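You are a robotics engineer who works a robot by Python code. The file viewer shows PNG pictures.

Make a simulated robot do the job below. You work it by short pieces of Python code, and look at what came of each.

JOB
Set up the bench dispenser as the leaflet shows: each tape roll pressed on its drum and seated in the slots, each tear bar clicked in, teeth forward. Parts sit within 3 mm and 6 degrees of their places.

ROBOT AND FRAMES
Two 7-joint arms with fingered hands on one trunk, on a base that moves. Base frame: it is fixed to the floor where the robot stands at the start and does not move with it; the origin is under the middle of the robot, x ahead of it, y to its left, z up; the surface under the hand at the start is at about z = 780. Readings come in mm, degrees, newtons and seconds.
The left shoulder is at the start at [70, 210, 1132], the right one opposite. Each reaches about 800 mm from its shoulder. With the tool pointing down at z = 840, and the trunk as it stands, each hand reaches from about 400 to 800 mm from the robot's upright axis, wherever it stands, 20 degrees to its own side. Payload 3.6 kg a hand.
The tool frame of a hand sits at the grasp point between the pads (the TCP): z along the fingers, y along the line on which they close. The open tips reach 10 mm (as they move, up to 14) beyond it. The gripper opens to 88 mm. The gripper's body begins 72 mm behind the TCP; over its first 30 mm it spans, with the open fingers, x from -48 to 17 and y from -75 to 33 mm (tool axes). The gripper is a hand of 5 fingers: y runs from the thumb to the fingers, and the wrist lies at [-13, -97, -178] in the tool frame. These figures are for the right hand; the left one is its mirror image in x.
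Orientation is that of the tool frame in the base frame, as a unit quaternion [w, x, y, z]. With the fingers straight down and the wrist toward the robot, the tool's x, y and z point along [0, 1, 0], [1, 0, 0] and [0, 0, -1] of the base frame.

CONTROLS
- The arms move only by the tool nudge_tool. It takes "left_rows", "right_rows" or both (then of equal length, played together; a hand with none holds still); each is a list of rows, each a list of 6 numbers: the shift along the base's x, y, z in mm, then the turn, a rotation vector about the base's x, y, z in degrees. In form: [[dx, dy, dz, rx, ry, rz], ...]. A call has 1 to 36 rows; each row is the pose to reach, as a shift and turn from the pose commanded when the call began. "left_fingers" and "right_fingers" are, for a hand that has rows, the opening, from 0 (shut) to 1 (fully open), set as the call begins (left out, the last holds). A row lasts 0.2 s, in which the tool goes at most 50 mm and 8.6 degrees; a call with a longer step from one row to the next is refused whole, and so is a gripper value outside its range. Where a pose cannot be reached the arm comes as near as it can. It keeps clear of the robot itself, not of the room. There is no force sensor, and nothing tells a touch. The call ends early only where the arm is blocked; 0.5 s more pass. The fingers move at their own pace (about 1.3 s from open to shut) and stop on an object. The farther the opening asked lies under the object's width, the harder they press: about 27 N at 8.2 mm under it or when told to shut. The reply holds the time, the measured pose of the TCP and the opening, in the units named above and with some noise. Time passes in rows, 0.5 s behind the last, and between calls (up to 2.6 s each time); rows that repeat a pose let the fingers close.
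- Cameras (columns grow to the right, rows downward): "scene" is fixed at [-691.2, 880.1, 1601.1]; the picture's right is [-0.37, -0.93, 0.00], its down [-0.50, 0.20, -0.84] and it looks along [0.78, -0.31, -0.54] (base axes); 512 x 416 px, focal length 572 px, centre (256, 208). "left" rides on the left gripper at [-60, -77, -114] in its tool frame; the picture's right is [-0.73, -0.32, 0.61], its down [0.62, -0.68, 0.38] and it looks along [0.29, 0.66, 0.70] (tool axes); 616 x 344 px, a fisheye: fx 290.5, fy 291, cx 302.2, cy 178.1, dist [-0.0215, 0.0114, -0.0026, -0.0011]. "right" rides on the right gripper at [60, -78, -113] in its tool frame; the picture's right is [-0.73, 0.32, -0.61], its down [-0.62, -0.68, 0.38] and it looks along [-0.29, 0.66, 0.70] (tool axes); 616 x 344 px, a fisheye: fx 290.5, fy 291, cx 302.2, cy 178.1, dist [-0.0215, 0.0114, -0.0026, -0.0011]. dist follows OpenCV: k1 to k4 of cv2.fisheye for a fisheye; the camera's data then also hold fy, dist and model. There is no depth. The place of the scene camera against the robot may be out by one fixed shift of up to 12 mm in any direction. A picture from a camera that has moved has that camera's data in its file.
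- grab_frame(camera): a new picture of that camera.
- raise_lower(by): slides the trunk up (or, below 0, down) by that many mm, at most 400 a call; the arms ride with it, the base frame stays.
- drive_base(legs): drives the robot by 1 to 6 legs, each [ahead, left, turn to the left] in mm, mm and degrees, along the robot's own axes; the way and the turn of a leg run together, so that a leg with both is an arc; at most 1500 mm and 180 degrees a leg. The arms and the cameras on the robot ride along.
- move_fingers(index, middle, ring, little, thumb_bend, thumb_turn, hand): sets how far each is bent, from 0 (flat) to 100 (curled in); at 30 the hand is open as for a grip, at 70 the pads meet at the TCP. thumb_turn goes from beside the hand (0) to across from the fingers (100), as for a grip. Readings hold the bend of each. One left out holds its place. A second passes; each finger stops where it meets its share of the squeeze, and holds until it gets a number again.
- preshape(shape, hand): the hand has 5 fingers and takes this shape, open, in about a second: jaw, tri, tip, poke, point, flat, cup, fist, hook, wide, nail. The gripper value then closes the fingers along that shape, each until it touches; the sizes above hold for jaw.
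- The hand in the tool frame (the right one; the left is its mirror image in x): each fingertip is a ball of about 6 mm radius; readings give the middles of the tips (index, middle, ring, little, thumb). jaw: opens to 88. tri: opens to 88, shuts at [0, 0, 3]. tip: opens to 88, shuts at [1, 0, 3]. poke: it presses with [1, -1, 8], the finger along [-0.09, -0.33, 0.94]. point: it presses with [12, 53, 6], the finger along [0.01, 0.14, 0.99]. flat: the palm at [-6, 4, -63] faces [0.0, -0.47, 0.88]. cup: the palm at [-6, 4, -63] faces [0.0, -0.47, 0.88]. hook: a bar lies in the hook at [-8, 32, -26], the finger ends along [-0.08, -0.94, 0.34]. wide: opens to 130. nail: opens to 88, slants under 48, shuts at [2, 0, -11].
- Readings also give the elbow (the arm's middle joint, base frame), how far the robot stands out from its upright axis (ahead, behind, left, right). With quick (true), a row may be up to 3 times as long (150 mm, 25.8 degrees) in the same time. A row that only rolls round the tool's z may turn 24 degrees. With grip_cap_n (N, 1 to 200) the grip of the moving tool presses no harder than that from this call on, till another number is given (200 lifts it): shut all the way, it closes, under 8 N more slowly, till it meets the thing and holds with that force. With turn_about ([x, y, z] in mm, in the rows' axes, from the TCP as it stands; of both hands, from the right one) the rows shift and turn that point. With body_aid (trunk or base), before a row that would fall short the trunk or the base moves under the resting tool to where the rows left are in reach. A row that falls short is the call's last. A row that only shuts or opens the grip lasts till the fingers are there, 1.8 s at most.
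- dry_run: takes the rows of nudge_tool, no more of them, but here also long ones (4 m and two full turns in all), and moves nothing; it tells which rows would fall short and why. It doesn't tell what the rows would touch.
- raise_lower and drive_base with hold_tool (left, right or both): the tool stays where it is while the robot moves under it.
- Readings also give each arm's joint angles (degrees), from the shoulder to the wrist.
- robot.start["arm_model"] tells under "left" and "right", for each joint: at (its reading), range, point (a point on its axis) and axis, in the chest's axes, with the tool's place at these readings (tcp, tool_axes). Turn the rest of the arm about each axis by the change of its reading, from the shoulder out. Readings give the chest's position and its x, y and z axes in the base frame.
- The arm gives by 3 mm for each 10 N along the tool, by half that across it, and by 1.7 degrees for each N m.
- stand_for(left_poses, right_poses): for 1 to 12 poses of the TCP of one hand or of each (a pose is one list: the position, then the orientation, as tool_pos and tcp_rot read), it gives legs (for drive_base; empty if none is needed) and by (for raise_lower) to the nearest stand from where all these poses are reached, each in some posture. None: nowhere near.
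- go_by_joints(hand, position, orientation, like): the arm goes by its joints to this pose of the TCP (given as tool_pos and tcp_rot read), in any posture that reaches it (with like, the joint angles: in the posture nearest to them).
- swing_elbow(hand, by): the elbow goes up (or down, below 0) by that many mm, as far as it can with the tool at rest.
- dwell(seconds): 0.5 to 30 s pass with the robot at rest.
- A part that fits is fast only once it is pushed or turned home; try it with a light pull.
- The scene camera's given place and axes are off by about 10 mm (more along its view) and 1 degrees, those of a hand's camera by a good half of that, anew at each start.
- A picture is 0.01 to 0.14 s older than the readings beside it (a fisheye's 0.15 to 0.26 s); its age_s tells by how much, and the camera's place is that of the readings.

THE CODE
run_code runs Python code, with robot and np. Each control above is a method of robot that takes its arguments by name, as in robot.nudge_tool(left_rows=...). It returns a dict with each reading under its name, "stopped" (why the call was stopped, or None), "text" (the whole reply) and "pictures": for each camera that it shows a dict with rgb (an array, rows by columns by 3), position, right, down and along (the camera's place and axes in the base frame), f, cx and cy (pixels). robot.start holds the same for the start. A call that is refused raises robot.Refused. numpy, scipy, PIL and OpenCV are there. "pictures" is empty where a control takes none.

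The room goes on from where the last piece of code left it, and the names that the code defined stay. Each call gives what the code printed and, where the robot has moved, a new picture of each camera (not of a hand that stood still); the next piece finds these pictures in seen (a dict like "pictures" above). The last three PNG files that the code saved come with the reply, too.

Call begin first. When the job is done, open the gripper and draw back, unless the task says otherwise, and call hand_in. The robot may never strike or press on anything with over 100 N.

Request:
begin()

```text
The code runs in /workdir/runs/start0.
time: 0.0
left_tool_pos: [323.2, 443.8, 1047.2]
left_tcp_rot: [0.002, 0.707, 0.707, 0.0]
left_finger_gap: 87.8
left_shape: jaw
left_bend: [30.0, 30.0, 30.0, 30.0, 30.0, 97.0]
left_fingertips: [[-5.4, 49.4, 1.5], [9.6, 49.6, 2.9], [23.3, 50.0, 0.6], [36.0, 47.9, -16.1], [-0.7, -50.3, 0.9]]
left_joint angles: [-66.4, 63.4, 95.4, 130.6, 90.2, -80.9, 14.3]
left_elbow: [-35.0, 497.9, 1092.0]
right_tool_pos: [568.7, 13.2, 1092.5]
right_tcp_rot: [-0.001, 0.707, 0.708, -0.001]
right_finger_gap: 87.7
right_shape: jaw
right_bend: [30.0, 30.0, 30.0, 30.0, 30.0, 97.0]
right_fingertips: [[4.5, 48.7, 1.8], [-8.6, 49.9, 3.4], [-23.0, 49.7, -0.3], [-35.4, 48.2, -15.9], [0.6, -49.8, 1.3]]
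right_joint angles: [112.9, 16.0, -94.8, 87.6, -103.4, 80.8, -106.7]
right_elbow: [348.2, -265.6, 1250.6]
trunk travel left (down, up): [-668.0, 272.0]
robot x, y, heading: [-0.8, -0.5, -0.1]
stands out: [632.0, 267.0, 557.0, 327.0]
chest position: [2.2, 0.5, 1131.9]
chest axes: [[1.0, 0.0, -0.0019], [0.0, 1.0, -0.0015], [0.0019, 0.0015, 1.0]]
at 0 s; pictures: scene, right, left
```

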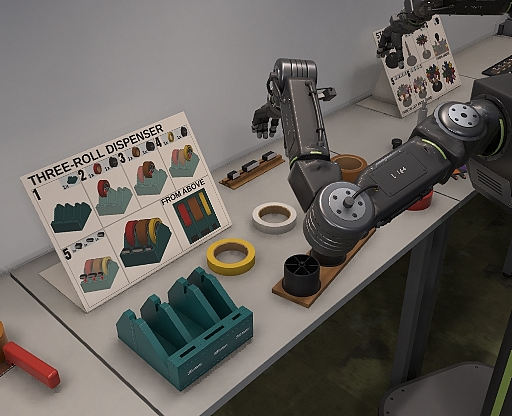

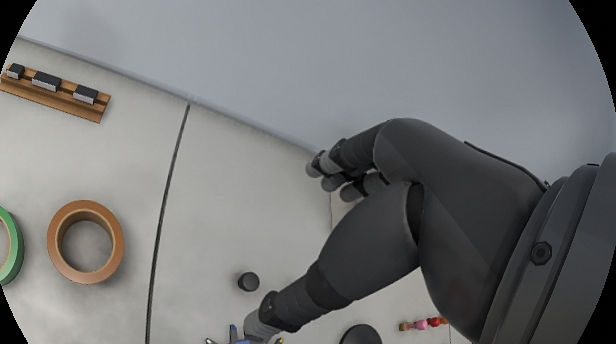

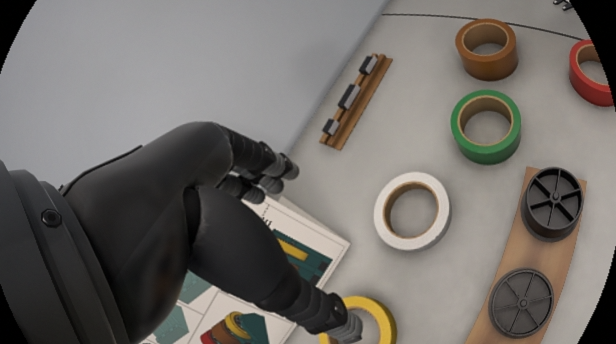

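```python
from PIL import Image
import cv2, json
s=robot.start
print(s.keys())
for k,v in s['pictures'].items():
    print(k,{a:(b if a!='rgb' else b.shape) for a,b in v.items()})
print(s['arm_model'])
def save(img,name,crop=None,scale=1):
    if crop: 
        x0,y0,x1,y1=crop; img=img[y0:y1,x0:x1]
    im=Image.fromarray(np.ascontiguousarray(img))
    if scale!=1: im=im.resize((int(im.width*scale),int(im.height*scale)),Image.BICUBIC)
    im.save(name)
save(s['pictures']['scene']['rgb'],'a.png',(10,100,250,320),5)
save(s['pictures']['scene']['rgb'],'b.png',(100,130,450,400),4)
```

```text
dict_keys(['stopped', 'text', 'time', 'left_tool_pos', 'left_tcp_rot', 'left_finger_gap', 'left_shape', 'left_bend', 'left_fingertips', 'left_joint angles', 'left_elbow', 'right_tool_pos', 'right_tcp_rot', 'right_finger_gap', 'right_shape', 'right_bend', 'right_fingertips', 'right_joint angles', 'right_elbow', 'trunk travel left (down, up)', 'robot x, y, heading', 'stands out', 'chest position', 'chest axes', 'pictures', 'arm_model'])
scene {'position': array([-691.2,  880.1, 1601.1]), 'right': array([-0.3704, -0.9289,  0.    ]), 'down': array([-0.5004,  0.1995, -0.8425]), 'along': array([ 0.7826, -0.312 , -0.5387]), 'f': 571.5, 'cx': 256.0, 'cy': 208.0, 'age_s': 0.054, 'rgb': (416, 512, 3)}
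right {'position': array([ 492.9,   72.4, 1206. ]), 'right': array([ 0.3238, -0.7253,  0.6076]), 'down': array([-0.6821, -0.624 , -0.3813]), 'along': array([ 0.6556, -0.291 , -0.6967]), 'f': 290.5, 'cx': 302.2, 'cy': 178.1, 'fy': 291.0, 'dist': array([-0.0215,  0.0114, -0.0026, -0.0011]), 'model': 'fisheye', 'age_s': 0.181, 'rgb': (344, 616, 3)}
left {'position': array([ 244.6,  384.6, 1160.6]), 'right': array([-0.3234, -0.7275, -0.605 ]), 'down': array([-0.6812,  0.6228, -0.3849]), 'along': array([ 0.6568,  0.2877, -0.697 ]), 'f': 290.5, 'cx': 302.2, 'cy': 178.1, 'fy': 291.0, 'dist': array([-0.0215,  0.0114, -0.0026, -0.0011]), 'model': 'fisheye', 'age_s': 0.226, 'rgb': (344, 616, 3)}
{'left': {'at': [-66.4, 63.4, 95.38, 130.61, 90.2, -80.91, 14.26], 'range': [[-66.0, 170.0], [-23.0, 147.0], [-147.0, 147.0], [2.0, 144.0], [-164.0, 164.0], [-81.0, 81.0], [-172.0, 172.0]], 'point': [[67.9, 140.6, 0.5], [67.9, 208.5, 0.6], [30.1, 290.9, -15.8], [-35.3, 495.9, -41.3], [50.3, 501.3, 5.5], [220.0, 452.9, 95.3], [253.3, 453.0, 51.6]], 'axis': [[0.0, -1.0, -0.0015], [0.402, 0.0014, -0.9156], [0.4099, -0.8945, 0.1786], [0.477, 0.0433, -0.8778], [-0.857, 0.2444, -0.4537], [-0.1966, -0.9688, -0.1507], [-0.6058, -0.0008, 0.7956]], 'slides': [False, False, False, False, False, False, False], 'tcp': [317.7, 440.5, -82.0], 'tool_axes': [[0.0006, 1.0, 0.0015], [1.0, -0.0006, 0.005], [0.005, 0.0015, -1.0]]}, 'right': {'at': [112.88, 15.98, -94.84, 87.61, -103.38, 80.84, -106.7], 'range': [[-66.0, 170.0], [-23.0, 147.0], [-147.0, 147.0], [2.0, 144.0], [-164.0, 164.0], [-81.0, 81.0], [-172.0, 172.0]], 'point': [[67.9, -144.1, 0.1], [67.9, -212.0, -0.1], [149.3, -237.4, 34.5], [347.7, -268.8, 115.9], [403.1, -189.9, 131.1], [466.9, -2.6, 140.3], [500.1, -2.5, 96.5]], 'axis': [[0.0, -1.0, -0.0015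], [0.3906, 0.0014, -0.9206], [0.885, -0.2759, 0.3751], [-0.3678, 0.0798, 0.9265], [0.3222, 0.9455, 0.0465], [-0.7635, 0.2886, -0.5777], [0.6038, 0.0018, -0.7971]], 'slides': [False, False, False, False, False, False, False], 'tcp': [564.2, 10.4, -37.2], 'tool_axes': [[-0.0001, 1.0, 0.0023], [1.0, 0.0001, 0.0025], [0.0025, 0.0023, -1.0]]}}
at 0 s; pictures: a.png, b.png
```

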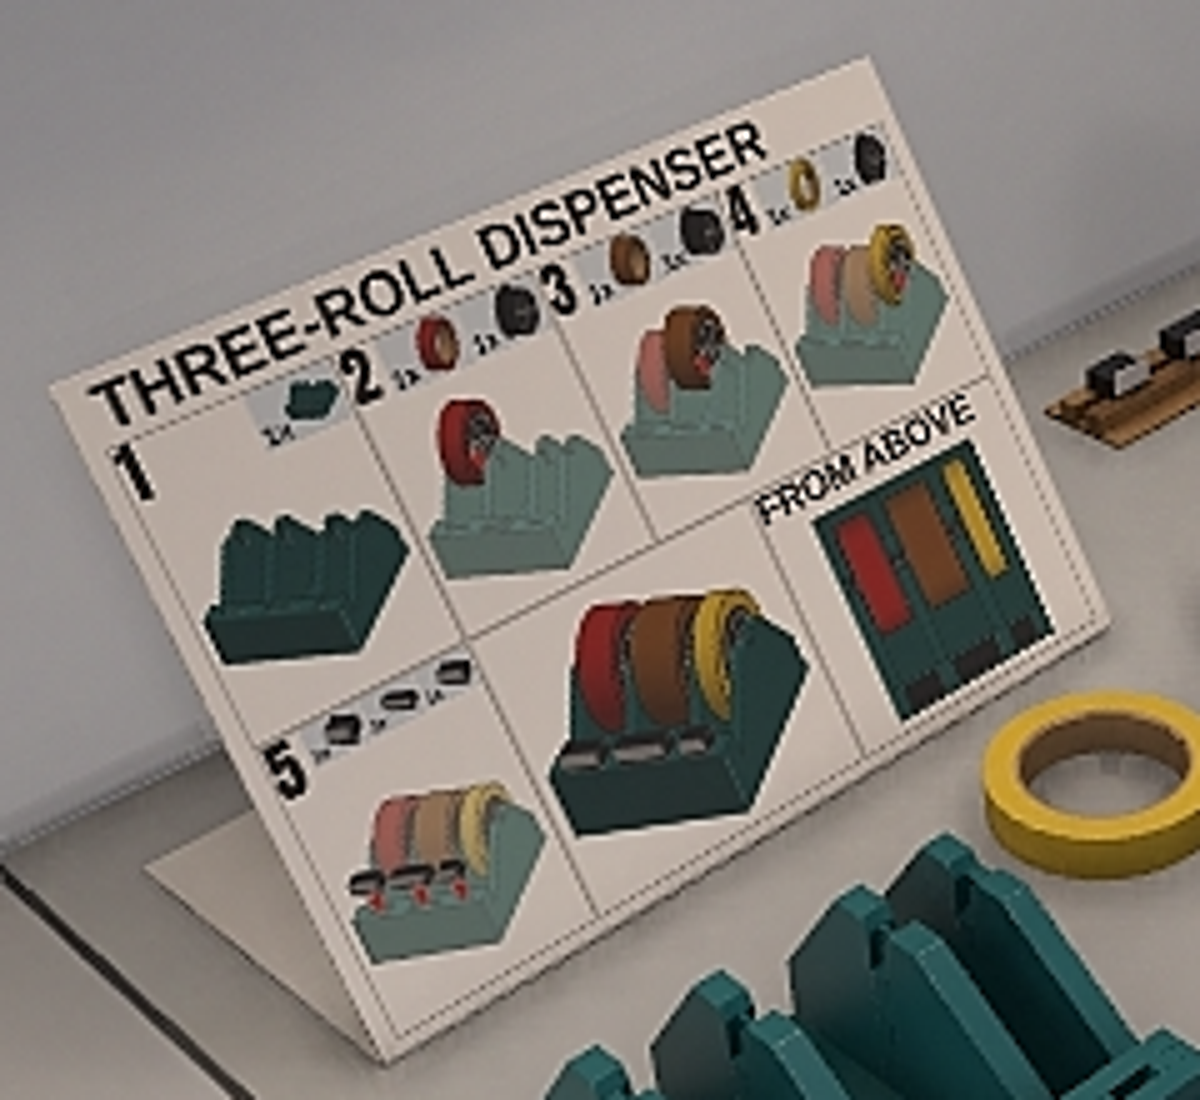

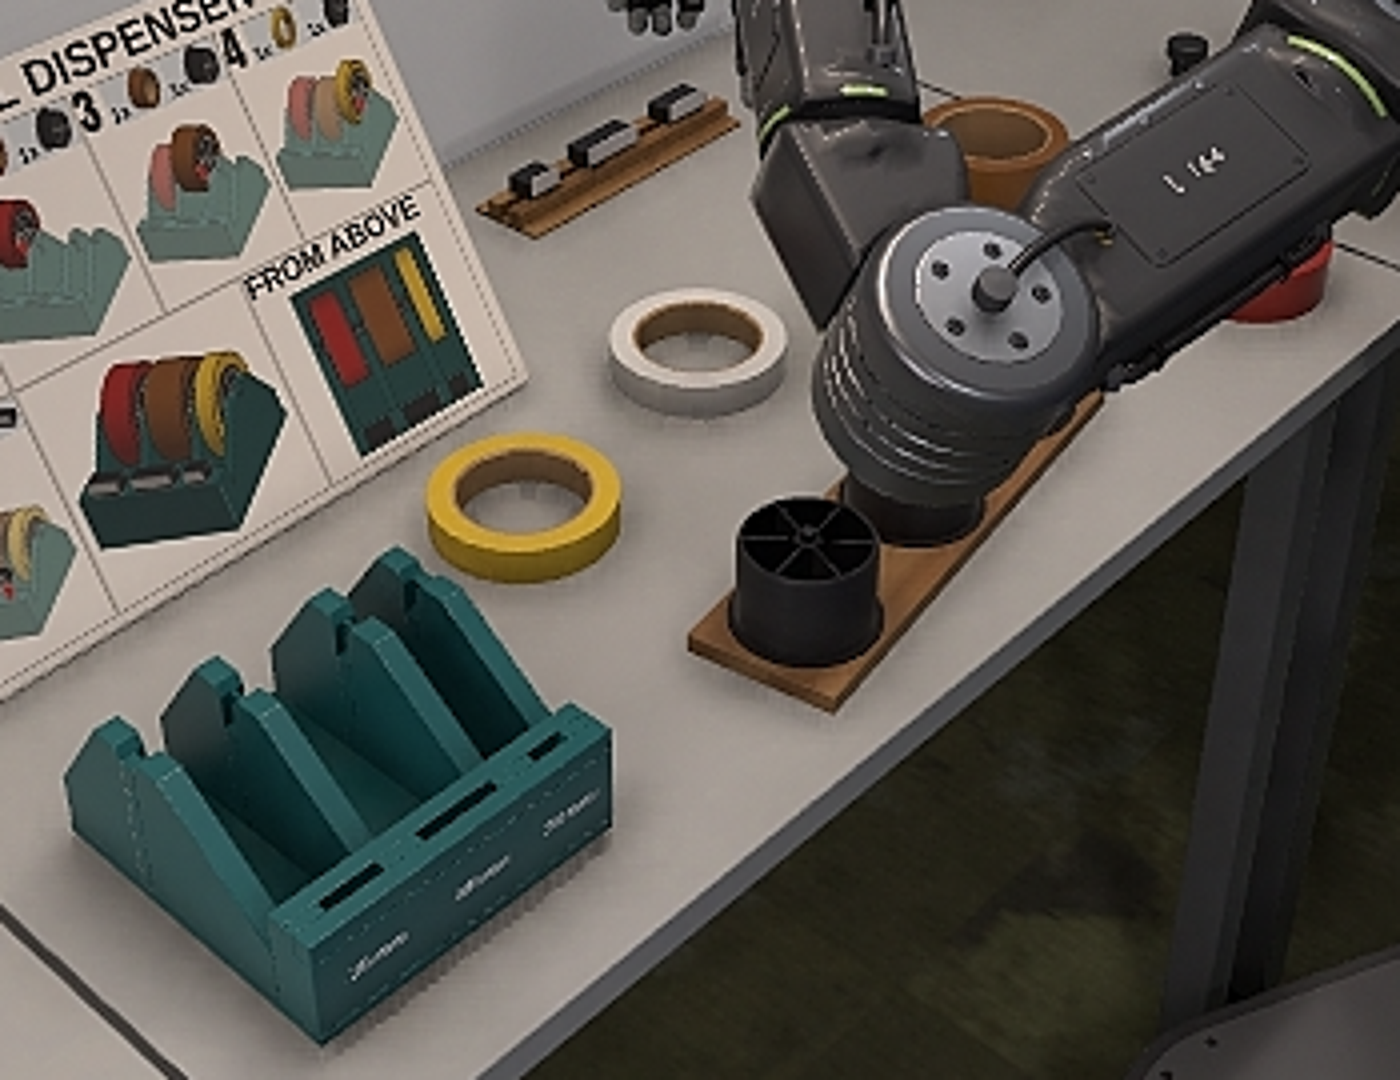

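```python
from scipy.spatial.transform import Rotation as Rot
from PIL import ImageDraw
np.set_printoptions(precision=2,suppress=True,linewidth=160)
def proj(c,P):
    P=np.asarray(P,float); d=P-c['position']
    x=d@c['right'];y=d@c['down'];z=d@c['along']
    if c.get('model')=='fisheye':
        r=np.hypot(x,y); th=np.arctan2(r,z); k=c['dist']
        td=th*(1+k[0]*th**2+k[1]*th**4+k[2]*th**6+k[3]*th**8)
        sc=np.where(r>1e-9,td/np.maximum(r,1e-9),0)
        u=c['cx']+c['f']*x*sc; v=c['cy']+c['fy']*y*sc
        u=np.where(th>1.35,-9999,u)
    else:
        u=c['cx']+c['f']*x/z; v=c['cy']+c['f']*y/z
        u=np.where(z<=0,-9999,u)
    return np.stack([u,v],-1)
def ray(c,uv):
    uv=np.asarray(uv,float)
    a=(uv[...,0]-c['cx'])/c['f']; b=(uv[...,1]-c['cy'])/c.get('fy',c['f'])
    if c.get('model')=='fisheye':
        td=np.hypot(a,b); th=td.copy(); k=c['dist']
        for i in range(12):
            th=td/(1+k[0]*th**2+k[1]*th**4+k[2]*th**6+k[3]*th**8)
        sc=np.sin(th)/np.maximum(td,1e-9)
        x=a*sc;y=b*sc;z=np.cos(th)
    else:
        x=a;y=b;z=np.ones_like(a)
    d=x[...,None]*c['right']+y[...,None]*c['down']+z[...,None]*c['along']
    return d/np.linalg.norm(d,axis=-1,keepdims=True)
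def onz(c,uv,z):
    d=ray(c,uv); t=(z-c['position'][2])/d[...,2]
    return c['position']+d*t[...,None]
def tri(obs):
    A=np.zeros((3,3));b=np.zeros(3)
    for c,uv in obs:
        d=ray(c,np.array(uv,float)); M=np.eye(3)-np.outer(d,d); A+=M;b+=M@c['position']
    P=np.linalg.solve(A,b)
    return P,[float(np.round(np.linalg.norm(proj(c,P)-np.array(uv)),1)) for c,uv in obs]
def topmap(c,z,xr,yr,s=1.5,name=None,grid=50):
    xs=np.arange(xr[1],xr[0],-1/s); ys=np.arange(yr[1],yr[0],-1/s)
    X,Y=np.meshgrid(xs,ys,indexing='ij'); P=np.stack([X,Y,np.full_like(X,z)],-1)
    uv=proj(c,P).astype(np.float32)
    im=cv2.remap(c['rgb'],uv[...,0],uv[...,1],cv2.INTER_CUBIC)
    im=Image.fromarray(im); dr=ImageDraw.Draw(im,'RGBA')
    if grid:
      for x in range(int(np.ceil(xr[0]/grid))*grid,int(xr[1]),grid):
        r=(xr[1]-x)*s; dr.line([(0,r),(im.width,r)],fill=(0,255,255,70)); dr.text((2,r),str(x),fill=(255,255,0))
      for y in range(int(np.ceil(yr[0]/grid))*grid,int(yr[1]),grid):
        q=(yr[1]-y)*s; dr.line([(q,0),(q,im.height)],fill=(0,255,255,70)); dr.text((q+2,2),str(y),fill=(255,255,0))
    if name: im.save(name)
    return im
P0=s['pictures']
topmap(P0['scene'],780,(50,800),(-200,1000),1.2,'a.png')
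topmap(P0['left'],780,(50,800),(-200,1000),1.2,'b.png')
topmap(P0['right'],780,(50,800),(-500,700),1.2,'c.png')
```

```text
at 0 s; pictures: a.png, b.png, c.png
```

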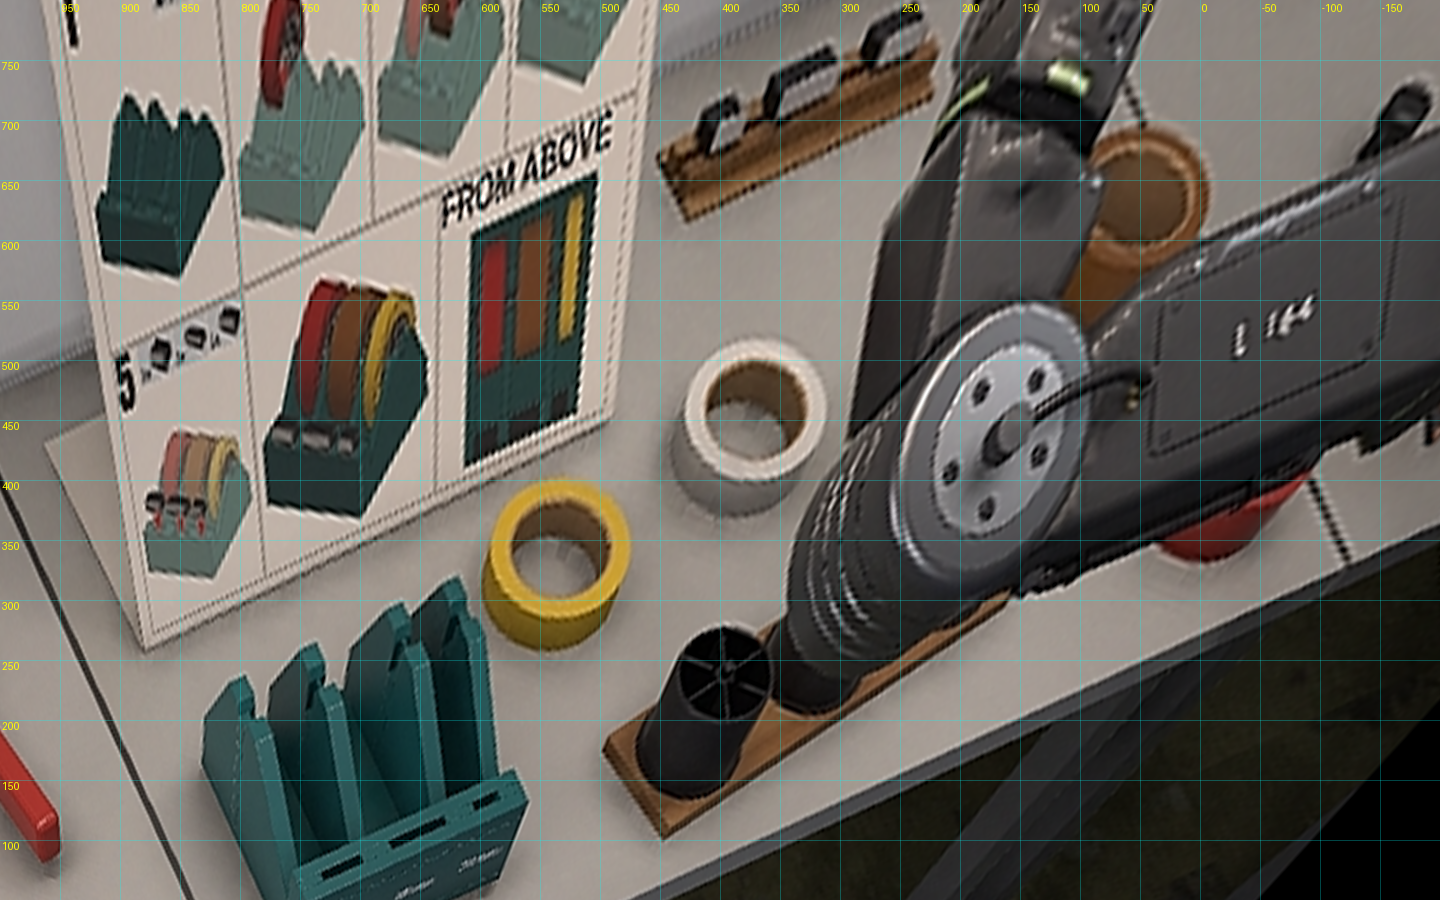

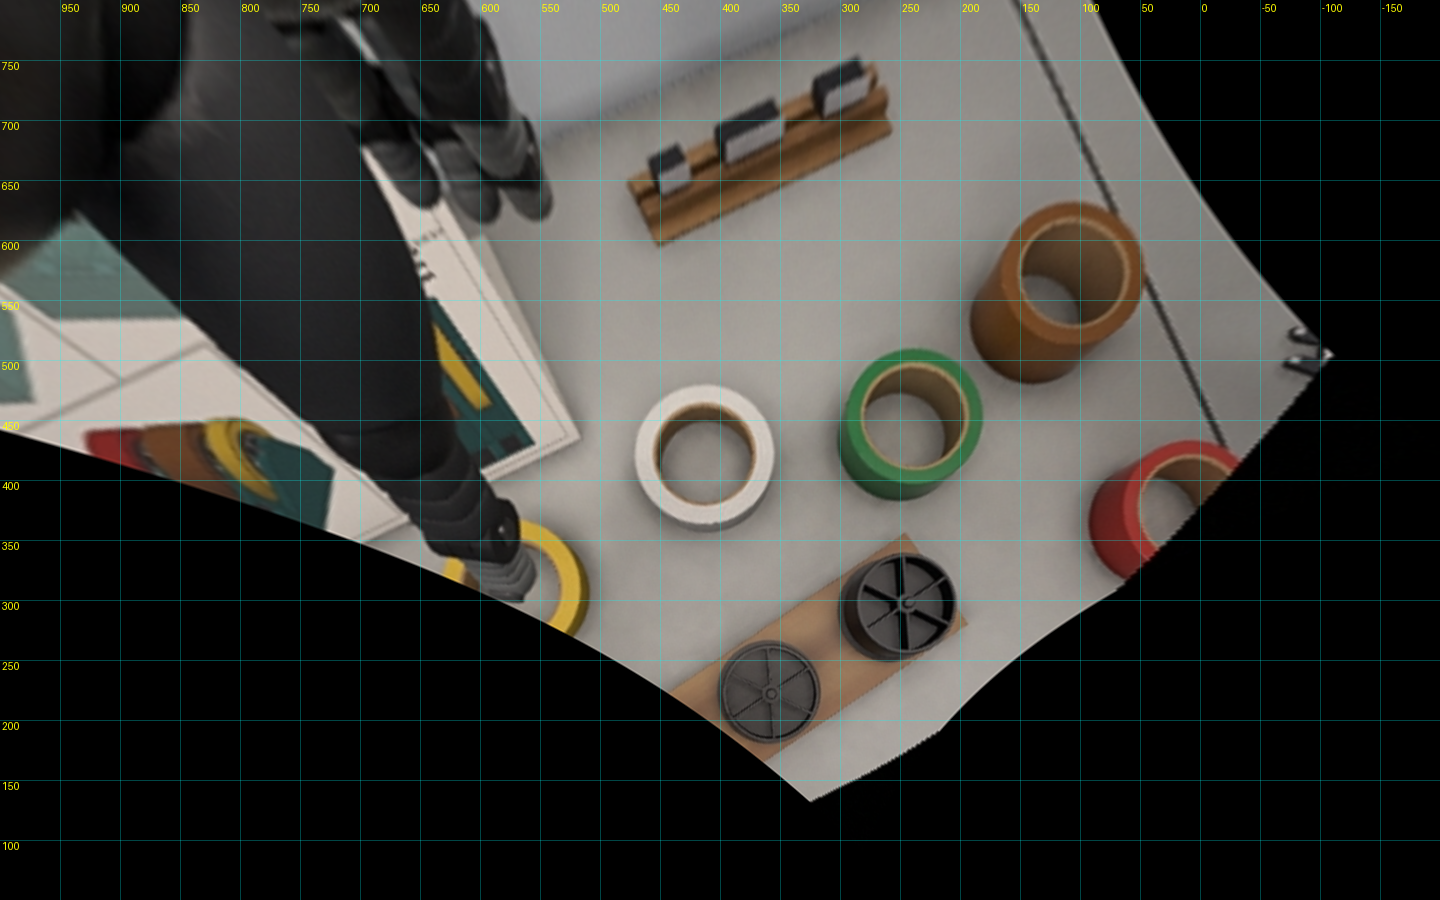

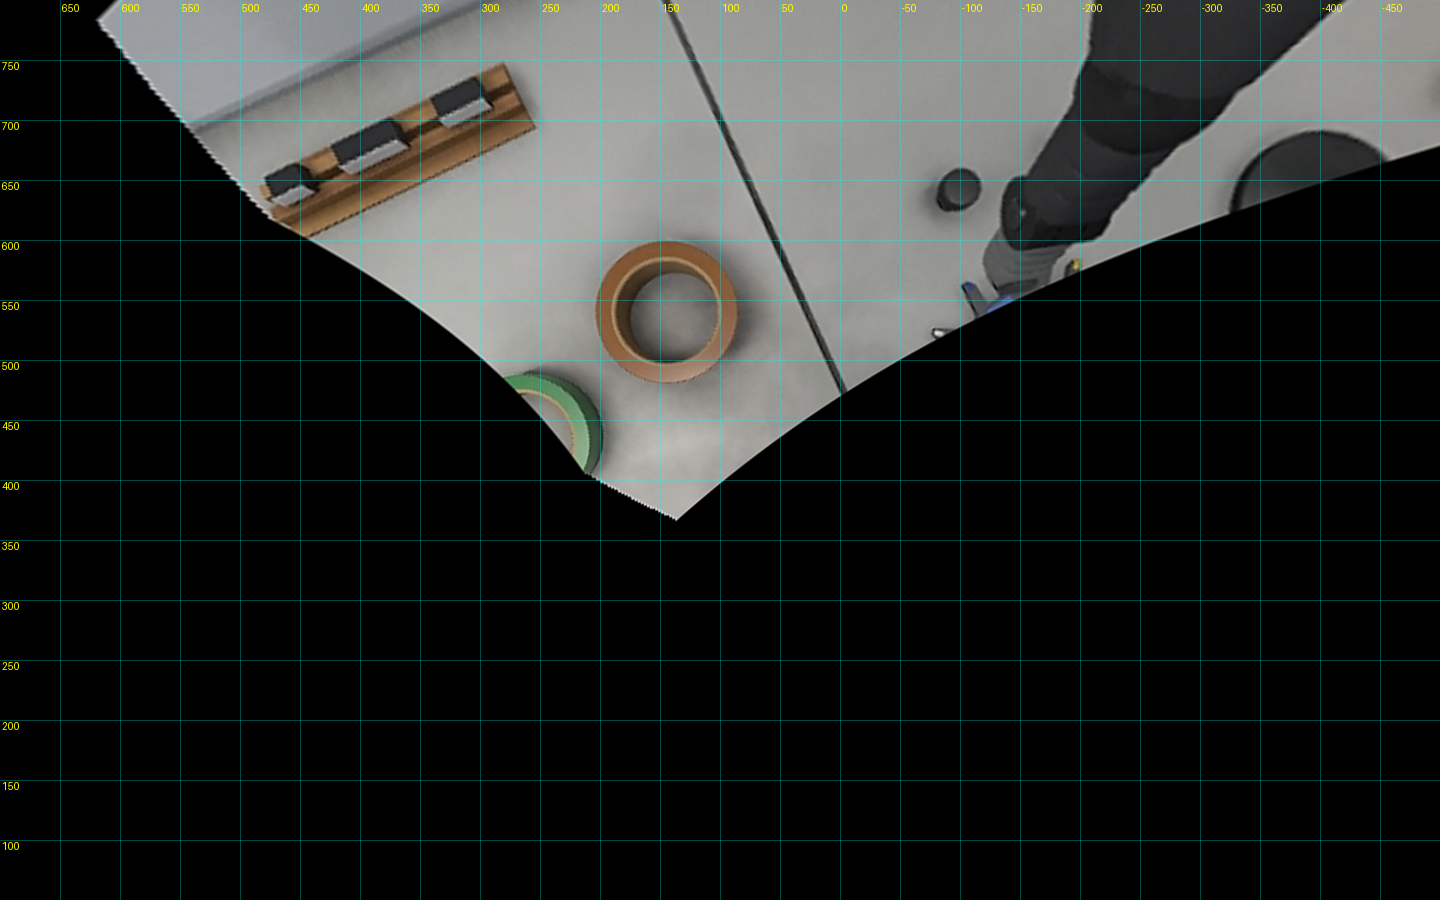

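```python
import time
sc=P0['scene']
save(sc['rgb'],'a.png',(256,100,512,416),4)
for uv in [(209,409),(300,329),(445,215)]:
    print('edge',onz(sc,uv,780))
L=P0['left'];Rr=P0['right']
print('seam',onz(Rr,(189,104),780),onz(Rr,(148,340),780))
print('floor leg',onz(sc,(405,400),0),onz(sc,(382,400),100))
print(tri([(L,(391,60)),(Rr,(100,123))]),tri([(L,(391,60)),(Rr,(100,123)),(sc,(284.5,161))]))
print(s['text'])
```

```text
edge [-64.75 717.41 780.  ]
edge [ 50.96 489.31 780.  ]
edge [286.87 -42.3  780.  ]
seam [848.06 166.71 780.  ] [477.9   -2.54 780.  ]
floor leg [317.92 -69.08   0.  ] [282.12  58.49 100.  ]
(array([700.83, 257.67, 769.84]), [0.4, 0.5]) (array([685.89, 250.03, 792.41]), [7.3, 2.6, 4.1])
time: 0.0
left_tool_pos: [323.2, 443.8, 1047.2]
left_tcp_rot: [0.002, 0.707, 0.707, 0.0]
left_finger_gap: 87.8
left_shape: jaw
left_bend: [30.0, 30.0, 30.0, 30.0, 30.0, 97.0]
left_fingertips: [[-5.4, 49.4, 1.5], [9.6, 49.6, 2.9], [23.3, 50.0, 0.6], [36.0, 47.9, -16.1], [-0.7, -50.3, 0.9]]
left_joint angles: [-66.4, 63.4, 95.4, 130.6, 90.2, -80.9, 14.3]
left_elbow: [-35.0, 497.9, 1092.0]
right_tool_pos: [568.7, 13.2, 1092.5]
right_tcp_rot: [-0.001, 0.707, 0.708, -0.001]
right_finger_gap: 87.7
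right_shape: jaw
right_bend: [30.0, 30.0, 30.0, 30.0, 30.0, 97.0]
right_fingertips: [[4.5, 48.7, 1.8], [-8.6, 49.9, 3.4], [-23.0, 49.7, -0.3], [-35.4, 48.2, -15.9], [0.6, -49.8, 1.3]]
right_joint angles: [112.9, 16.0, -94.8, 87.6, -103.4, 80.8, -106.7]
right_elbow: [348.2, -265.6, 1250.6]
trunk travel left (down, up): [-668.0, 272.0]
robot x, y, heading: [-0.8, -0.5, -0.1]
stands out: [632.0, 267.0, 557.0, 327.0]
chest position: [2.2, 0.5, 1131.9]
chest axes: [[1.0, 0.0, -0.0019], [0.0, 1.0, -0.0015], [0.0019, 0.0015, 1.0]]
at 0 s; pictures: a.png
```

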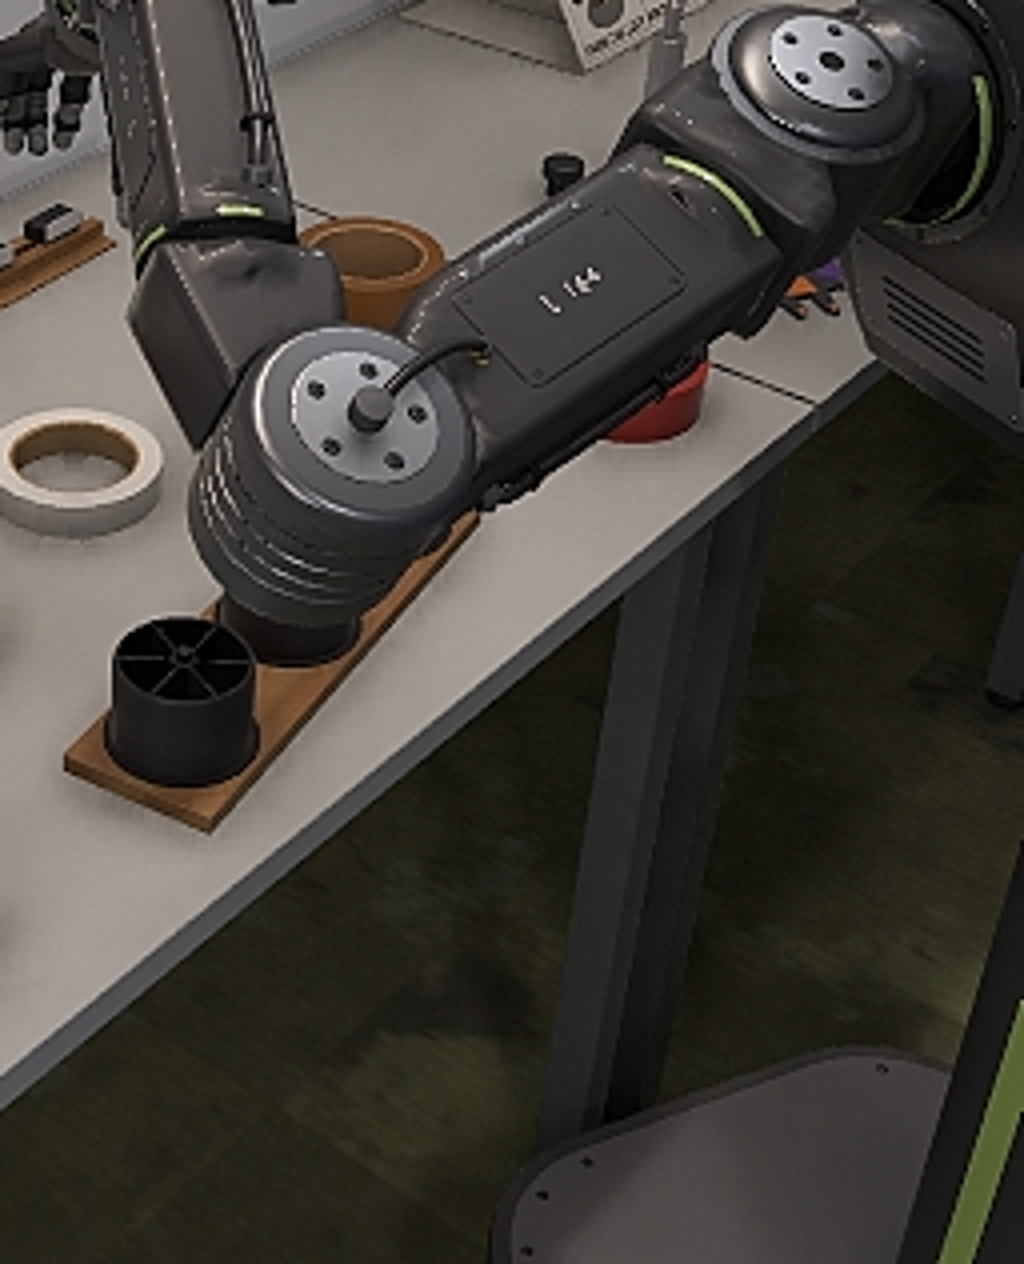

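```python
last={}
def upd(r):
    for k,v in r.items():
        if k not in('pictures','text'): last[k]=v
    if r.get('stopped'): print('STOPPED:',r['stopped'])
    return r
upd(s)
r=upd(robot.drive_base(legs=[[-140,0,0],[0,0,24.5],[0,242,0]]))
print(r['text'])
```

```text
time: 4.8
left_tool_pos: [-131.4, 757.2, 1047.7]
left_tcp_rot: [0.0, 0.542, 0.84, 0.0]
left_finger_gap: 87.8
left_shape: jaw
left_bend: [30.0, 30.0, 30.0, 30.0, 30.0, 97.0]
left_fingertips: [[-5.4, 49.4, 1.5], [9.6, 49.6, 2.9], [23.3, 50.0, 0.6], [36.0, 47.9, -16.1], [-0.7, -50.3, 0.9]]
left_joint angles: [-66.4, 63.5, 95.4, 130.6, 90.3, -81.0, 14.3]
left_elbow: [-476.4, 660.1, 1089.5]
right_tool_pos: [270.8, 467.6, 1092.6]
right_tcp_rot: [0.0, 0.541, 0.841, -0.002]
right_finger_gap: 87.7
right_shape: jaw
right_bend: [30.0, 30.0, 30.0, 30.0, 30.0, 97.0]
right_fingertips: [[4.5, 48.7, 1.8], [-8.6, 49.9, 3.4], [-23.0, 49.7, -0.3], [-35.4, 48.2, -15.9], [0.6, -49.8, 1.3]]
right_joint angles: [112.9, 15.9, -94.8, 87.5, -103.3, 80.9, -106.8]
right_elbow: [187.0, 124.7, 1246.5]
trunk travel left (down, up): [-668.0, 272.0]
robot x, y, heading: [-242.0, 220.9, 24.4]
stands out: [632.0, 267.0, 557.0, 328.0]
chest position: [-239.0, 222.6, 1132.6]
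chest axes: [[0.91, 0.4145, -0.0019], [-0.4145, 0.91, -0.0011], [0.0013, 0.0018, 1.0]]
at 5 s; pictures: scene, right, left
```

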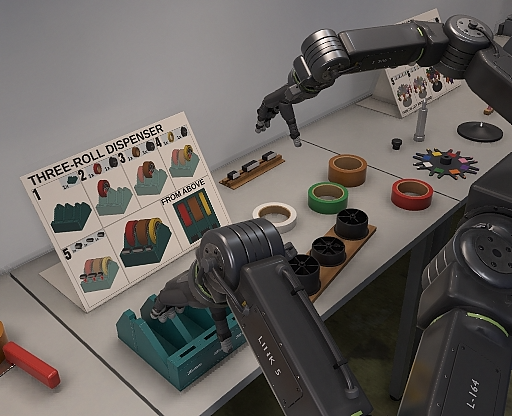

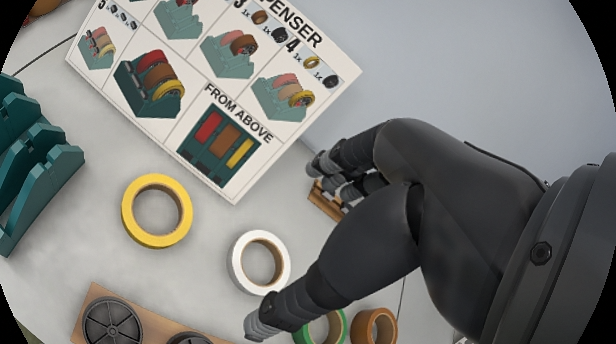

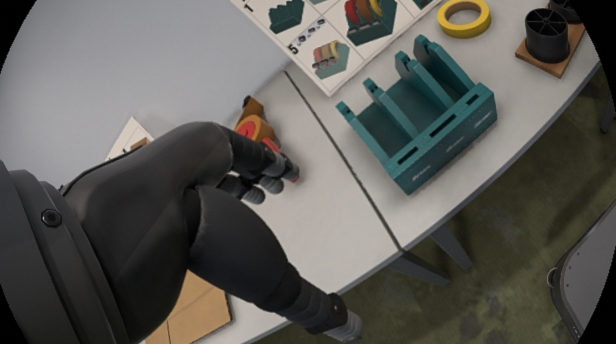

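```python
TH=24.5
RW=Rot.from_euler('z',TH,degrees=True).as_matrix()   # W -> base
def toW(p): return RW.T@np.asarray(p,float)
def toB(p): return RW@np.asarray(p,float)
def camW(c):
    c=dict(c)
    for k in('position','right','down','along'): c[k]=toW(c[k])
    return c
def q2R(q): return Rot.from_quat([q[1],q[2],q[3],q[0]]).as_matrix()
def R2q(R):
    q=Rot.from_matrix(R).as_quat(); return [float(q[3]),float(q[0]),float(q[1]),float(q[2])]
def meas(h): return toW(last[h+'_tool_pos']), RW.T@q2R(last[h+'_tcp_rot'])
cmd={}
def sync(h=None):
    for k in ([h] if h else ['left','right']): cmd[k]=meas(k)
sync()
def rv(v): return Rot.from_rotvec(np.radians(np.asarray(v,float))).as_matrix()
def Rx(a): return rv([a,0,0])
def Ry(a): return rv([0,a,0])
def Rz(a): return rv([0,0,a])
DOWN=np.array([[0,1,0],[1,0,0],[0,0,-1.]]).T
def mkrows(h,wps,step=30,ang=6,hold=0,start=None):
    p0,R0=start or cmd[h]; pb,Rb=cmd[h]; rows=[]
    for wp in wps:
        p1=np.asarray(wp[0],float); R1=wp[1] if wp[1] is not None else R0
        st=wp[2] if len(wp)>2 else step
        w=Rot.from_matrix(R1@R0.T).as_rotvec()
        n=max(1,int(np.ceil(max(np.linalg.norm(p1-p0)/st,np.degrees(np.linalg.norm(w))/ang)-1e-6)))
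        for i in range(1,n+1):
            p=p0+(p1-p0)*i/n; R=Rot.from_rotvec(w*i/n).as_matrix()@R0
            rows.append(list(toB(p-pb))+list(toB(np.degrees(Rot.from_matrix(R@Rb.T).as_rotvec()))))
        p0,R0=p1,R1
    rows+= [rows[-1]]*hold
    return [[float(x) for x in r] for r in rows],(p0,R0)
def st(h):
    p,R=meas(h); e=np.degrees(Rot.from_matrix(R@cmd[h][1].T).as_rotvec())
    print(h,'pos',p.round(1),'err',(p-cmd[h][0]).round(1),'rot err',e.round(1),'gap',last[h+'_finger_gap'],'q',np.round(last[h+'_joint angles']).astype(int).tolist(),'elbow',toW(last[h+'_elbow']).round(0))
pics={}
def keep(r):
    for k,c in r.get('pictures',{}).items(): pics[k]=camW(c)
def path(h,wps,step=30,ang=6,f=None,hold=0,quiet=False,**kw):
    rows,end=mkrows(h,wps,step,ang,hold)
    assert len(rows)<=36,len(rows)
    a={h+'_rows':rows}
    if f is not None: a[h+'_fingers']=f
    r=upd(robot.nudge_tool(**a,**kw)); keep(r)
    cmd[h]=end
    if r.get('stopped'): print(r['text'].split('time:')[0]); st(h); sync(h); return False
    if not quiet: st(h)
    return True
def mv(h,p=None,R=None,d=None,**kw):
    if p is None: p=cmd[h][0]+(np.asarray(d,float) if d is not None else 0)
    return path(h,[(p,R)],**kw)
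def dry(h,wps):
    rows,end=mkrows(h,wps,1000,90)
    r=robot.dry_run(**{h+'_rows':rows}); print(r['text'].split('time:')[0]); return r
def grab(k):
    r=robot.grab_frame(camera=k); keep(r); return pics[k]
def joints(h,p,R,like=None):
    a=dict(hand=h,position=[float(x) for x in toB(p)],orientation=R2q(RW@R))
    if like is not None: a['like']=[float(x) for x in like]
    r=upd(robot.go_by_joints(**a)); cmd[h]=(np.asarray(p,float),R); st(h); return r
def baseW():
    b=last['robot x, y, heading']; return toW([b[0],b[1],0])[:2],b[2]-TH
for k in seen: pics[k]=camW(seen[k])
views=[dict(pics)]
st('left');st('right');print(baseW())
topmap(pics['scene'],780,(200,900),(-300,900),1.2,'a.png')
topmap(pics['left'],780,(200,900),(-300,900),1.2,'b.png')
topmap(pics['right'],780,(200,900),(-300,900),1.2,'c.png')
```

```text
left pos [ 194.4  743.5 1047.7] err [0. 0. 0.] rot err [0. 0. 0.] gap 87.8 q [-66, 64, 95, 131, 90, -81, 14] elbow [-160.  798. 1090.]
right pos [ 440.3  313.2 1092.6] err [0. 0. 0.] rot err [0. 0. 0.] gap 87.7 q [113, 16, -95, 88, -103, 81, -107] elbow [ 222.   36. 1246.]
(array([-128.6 ,  301.37]), -0.10000000000000142)
at 5 s; pictures: a.png, b.png, c.png
```

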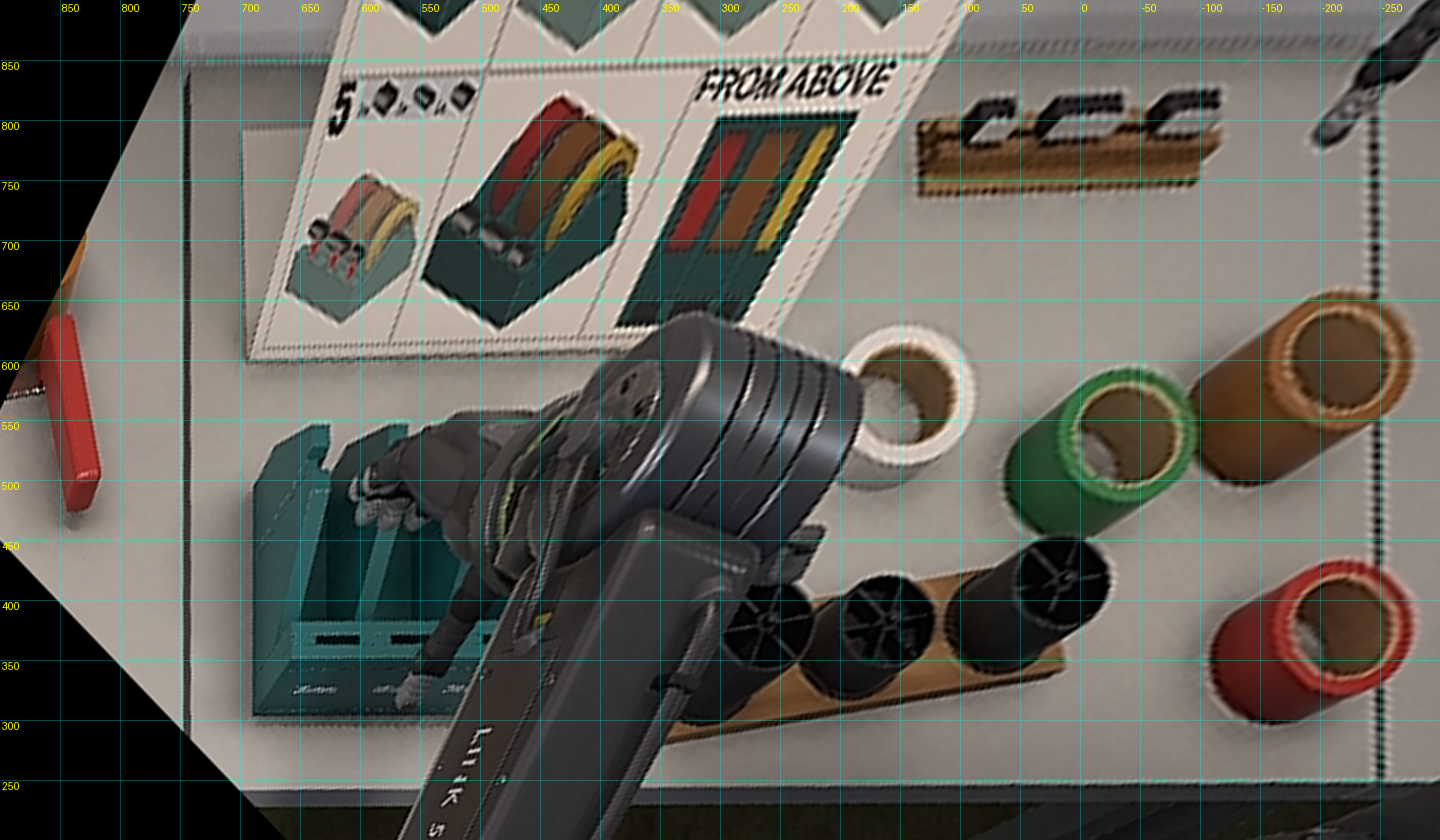

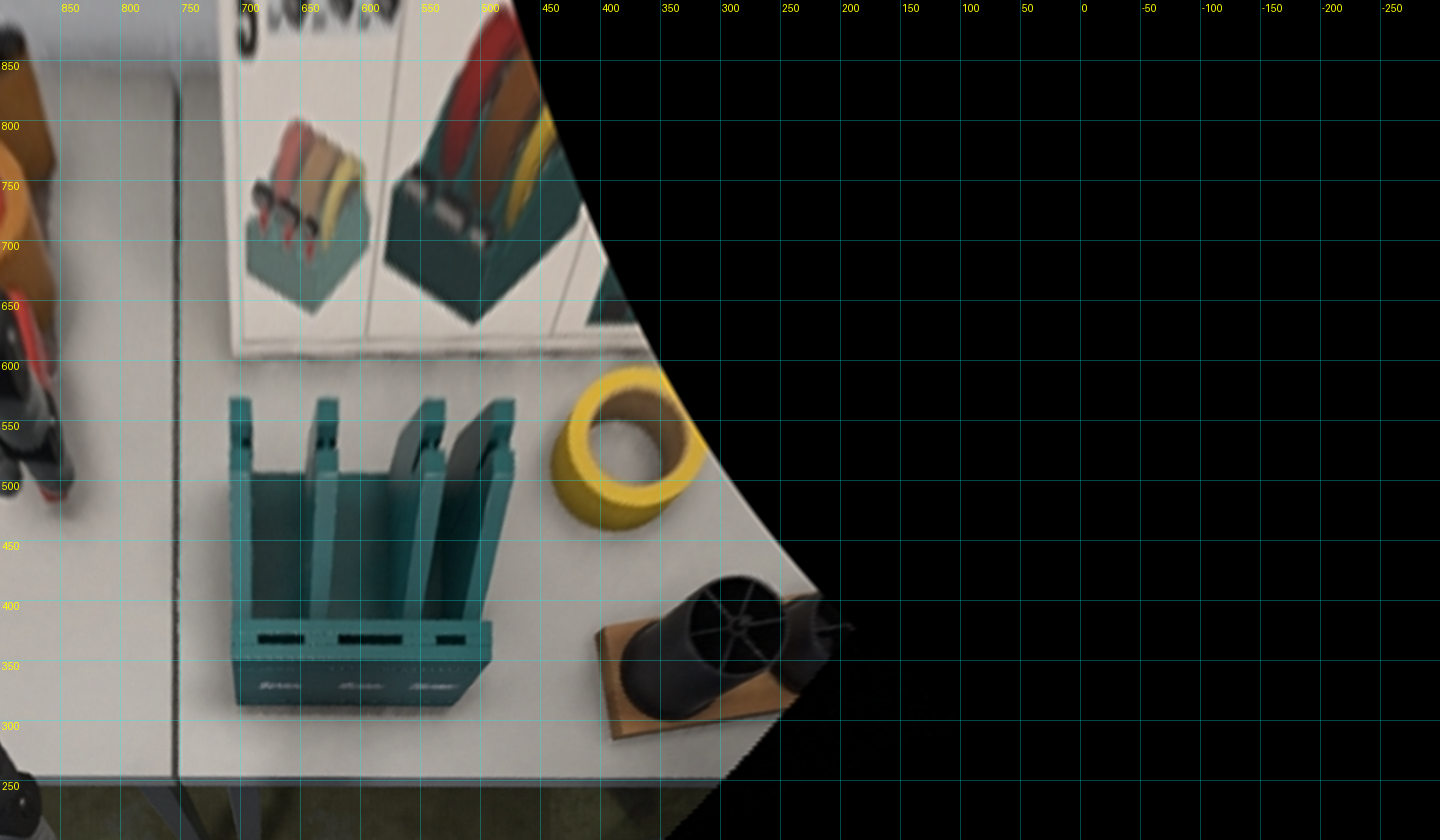

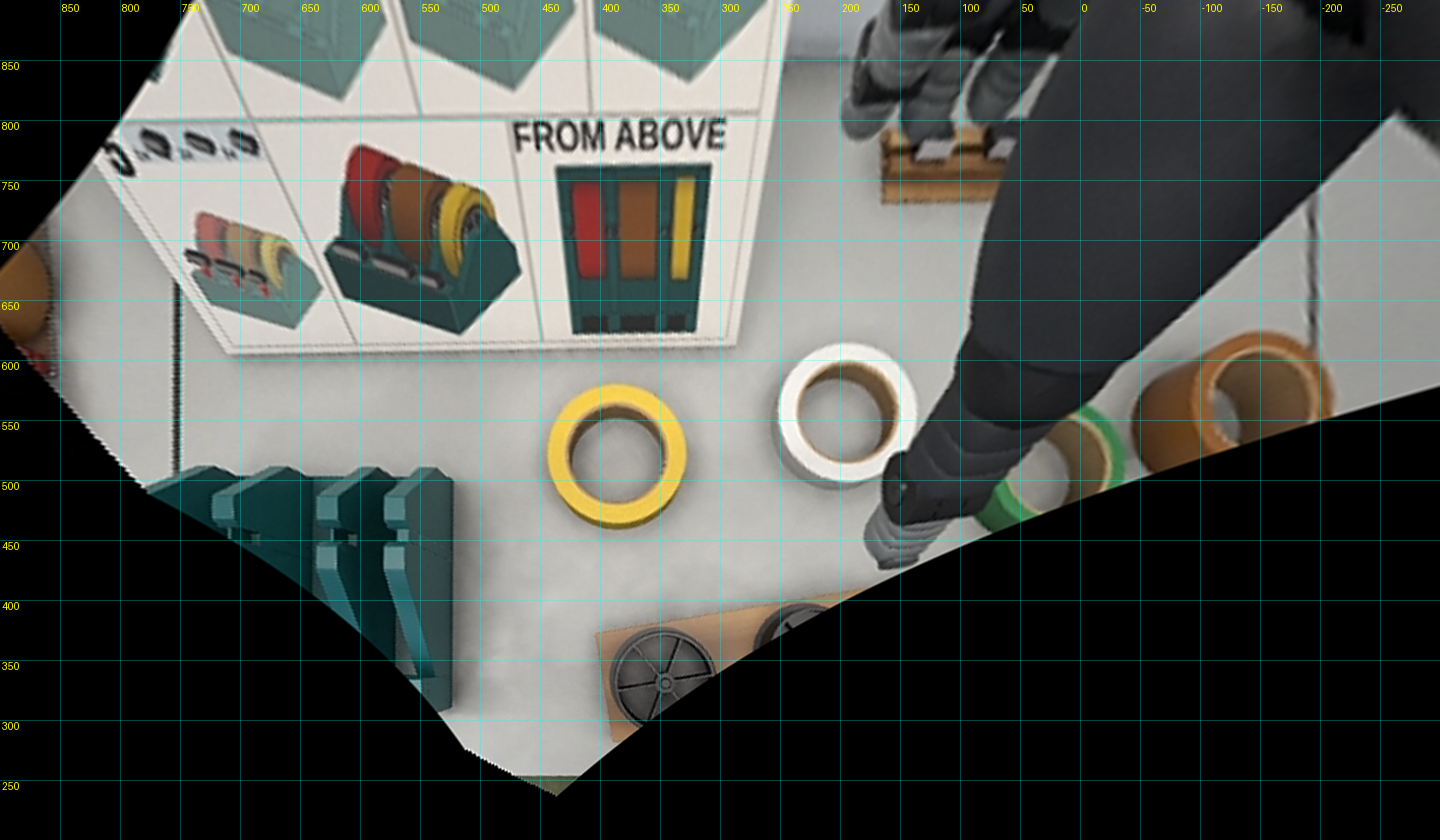

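```python
from scipy.optimize import least_squares
AM=s['arm_model']
def fk_chest(h,q,pts=False):
    m=AM[h]; R=np.eye(3); t=np.zeros(3); P=[]
    for i in range(7):
        p=np.array(m['point'][i]); a=np.array(m['axis'][i]); a=a/np.linalg.norm(a)
        P.append(R@p+t)
        Ri=Rot.from_rotvec(a*np.radians(q[i]-m['at'][i])).as_matrix()
        t=t+R@(p-Ri@p); R=R@Ri
    tcp=R@np.array(m['tcp'])+t; Rt=R@np.array(m['tool_axes']).T
    return (tcp,Rt,np.array(P)) if pts else (tcp,Rt)
def chestW():
    return toW(last['chest position']), RW.T@np.array(last['chest axes']).T
def fk(h,q,ch=None):
    c,Rc=ch or chestW(); p,R,P=fk_chest(h,q,True)
    return c+Rc@p,Rc@R,c+P@Rc.T
def ik(h,p,R,q0,ch=None,wreg=0.02):
    rg=np.array(AM[h]['range']); q0=np.clip(q0,rg[:,0]+1.1,rg[:,1]-1.1); mid=rg.mean(1); hw=(rg[:,1]-rg[:,0])/2
    def f(q):
        a,B,_=fk(h,q,ch)
        return np.r_[a-p,np.degrees(Rot.from_matrix(B@R.T).as_rotvec())*3,wreg*(q-q0)*0.3,1.0*((q-mid)/hw)**4]
    o=least_squares(f,q0,bounds=(rg[:,0]+1,rg[:,1]-1),max_nfev=60)
    e=f(o.x); return o.x,np.linalg.norm(e[:3]),np.linalg.norm(e[3:6])/3
for h in('left','right'):
    p,R,P=fk(h,last[h+'_joint angles']); print(p-meas(h)[0],np.degrees(Rot.from_matrix(R@meas(h)[1].T).as_rotvec()));print(P)
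CAMT={}
for h in('left','right'):
    p,R=meas(h); c=pics[h]
    CAMT[h]=dict(c); CAMT[h].pop('rgb')
    CAMT[h]['position']=R.T@(c['position']-p)
    for k in('right','down','along'): CAMT[h][k]=R.T@c[k]
    print(CAMT[h])
def lookpose(h,R,T,d,uv):
    r_=ray(CAMT[h],np.array(uv,float))
    return np.asarray(T,float)-R@(CAMT[h]['position']+d*r_)
print(tri([(pics['right'],(361,68)),(pics['scene'],(183,111))]))
```

```text
[-1.95 -2.06  1.92] [-0.03 -0.08  0.04]
[[ -57.25  442.25 1132.82]
 [ -57.23  510.15 1132.84]
 [ -94.91  592.6  1116.48]
 [-160.    797.7  1091.03]
 [ -74.32  802.98 1137.69]
 [  95.44  754.35 1227.24]
 [ 128.59  754.31 1183.42]]
[-1.5  -0.95  2.06] [ 0.16 -0.17  0.04]
[[ -57.3   157.56 1132.73]
 [ -57.31   89.67 1132.6 ]
 [  24.16   64.41 1167.12]
 [ 222.71   33.37 1248.28]
 [ 278.16  112.24 1263.39]
 [ 342.05  299.51 1272.45]
 [ 375.12  299.55 1228.56]]
{'position': array([ -60.11,  -78.22, -113.4 ]), 'right': array([-0.73, -0.32,  0.61]), 'down': array([ 0.62, -0.68,  0.39]), 'along': array([0.29, 0.66, 0.7 ]), 'f': 290.5, 'cx': 302.2, 'cy': 178.1, 'fy': 291.0, 'dist': array([-0.02,  0.01, -0.  , -0.  ]), 'model': 'fisheye', 'age_s': 0.236}
{'position': array([  58.69,  -77.16, -114.27]), 'right': array([-0.73,  0.32, -0.61]), 'down': array([-0.62, -0.68,  0.38]), 'along': array([-0.29,  0.66,  0.7 ]), 'f': 290.5, 'cx': 302.2, 'cy': 178.1, 'fy': 291.0, 'dist': array([-0.02,  0.01, -0.  , -0.  ]), 'model': 'fisheye', 'age_s': 0.192}
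(array([ 726.26,  300.85, 1064.13]), [4.1, 2.4])
at 5 s; pictures: none, as the robot has not moved
```

```python
R1=Ry(-35)@DOWN
p=lookpose('right',R1,(667,490,925),260,(170,150)); print(p)
print(ik('right',p,R1,last['right_joint angles']))
dry('right',[(p,R1)])
mv('right',p,R1,hold=2)
def rect(c,O,ex,ey,w,h,s,name=None):
    X,Y=np.meshgrid(np.arange(0,w,1/s),np.arange(0,h,1/s))
    P=np.asarray(O,float)+X[...,None]*np.asarray(ex,float)+Y[...,None]*np.asarray(ey,float)
    uv=proj(c,P).astype(np.float32)
    im=cv2.remap(c['rgb'],uv[...,0],uv[...,1],cv2.INTER_CUBIC)
    if name: Image.fromarray(im).save(name)
    return im
LO=np.array([722,715,1060.]); Ley=np.array([608-722,0,780-1060.]); Ley/=np.linalg.norm(Ley)
c=grab('right'); views.append(dict(pics))
rect(c,LO,(0,-1,0),Ley,430,310,3.3,'a.png');
```

```text
[560.24 400.08 981.3 ]
(array([ 100.75,   -6.72, -119.83,   66.61, -147.65,   61.08,  -73.06]), np.float64(0.002509192092721377), np.float64(0.002818844682871198))
every row is in reach
right fingertips at the last pose, as now bent (base frame): [[379.0, 617.0, 1009.0], [386.0, 605.0, 1008.0], [390.0, 591.0, 1011.0], [386.0, 575.0, 1023.0], [307.0, 578.0, 953.0]]
right pos [561.5 398.7 981.8] err [ 1.2 -1.4  0.5] rot err [ 0.  -0.  -0.2] gap 87.8 q [97, -4, -113, 68, -153, 64, -77] elbow [ 246.  136. 1160.]
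at 8 s; pictures: scene, right, a.png
```

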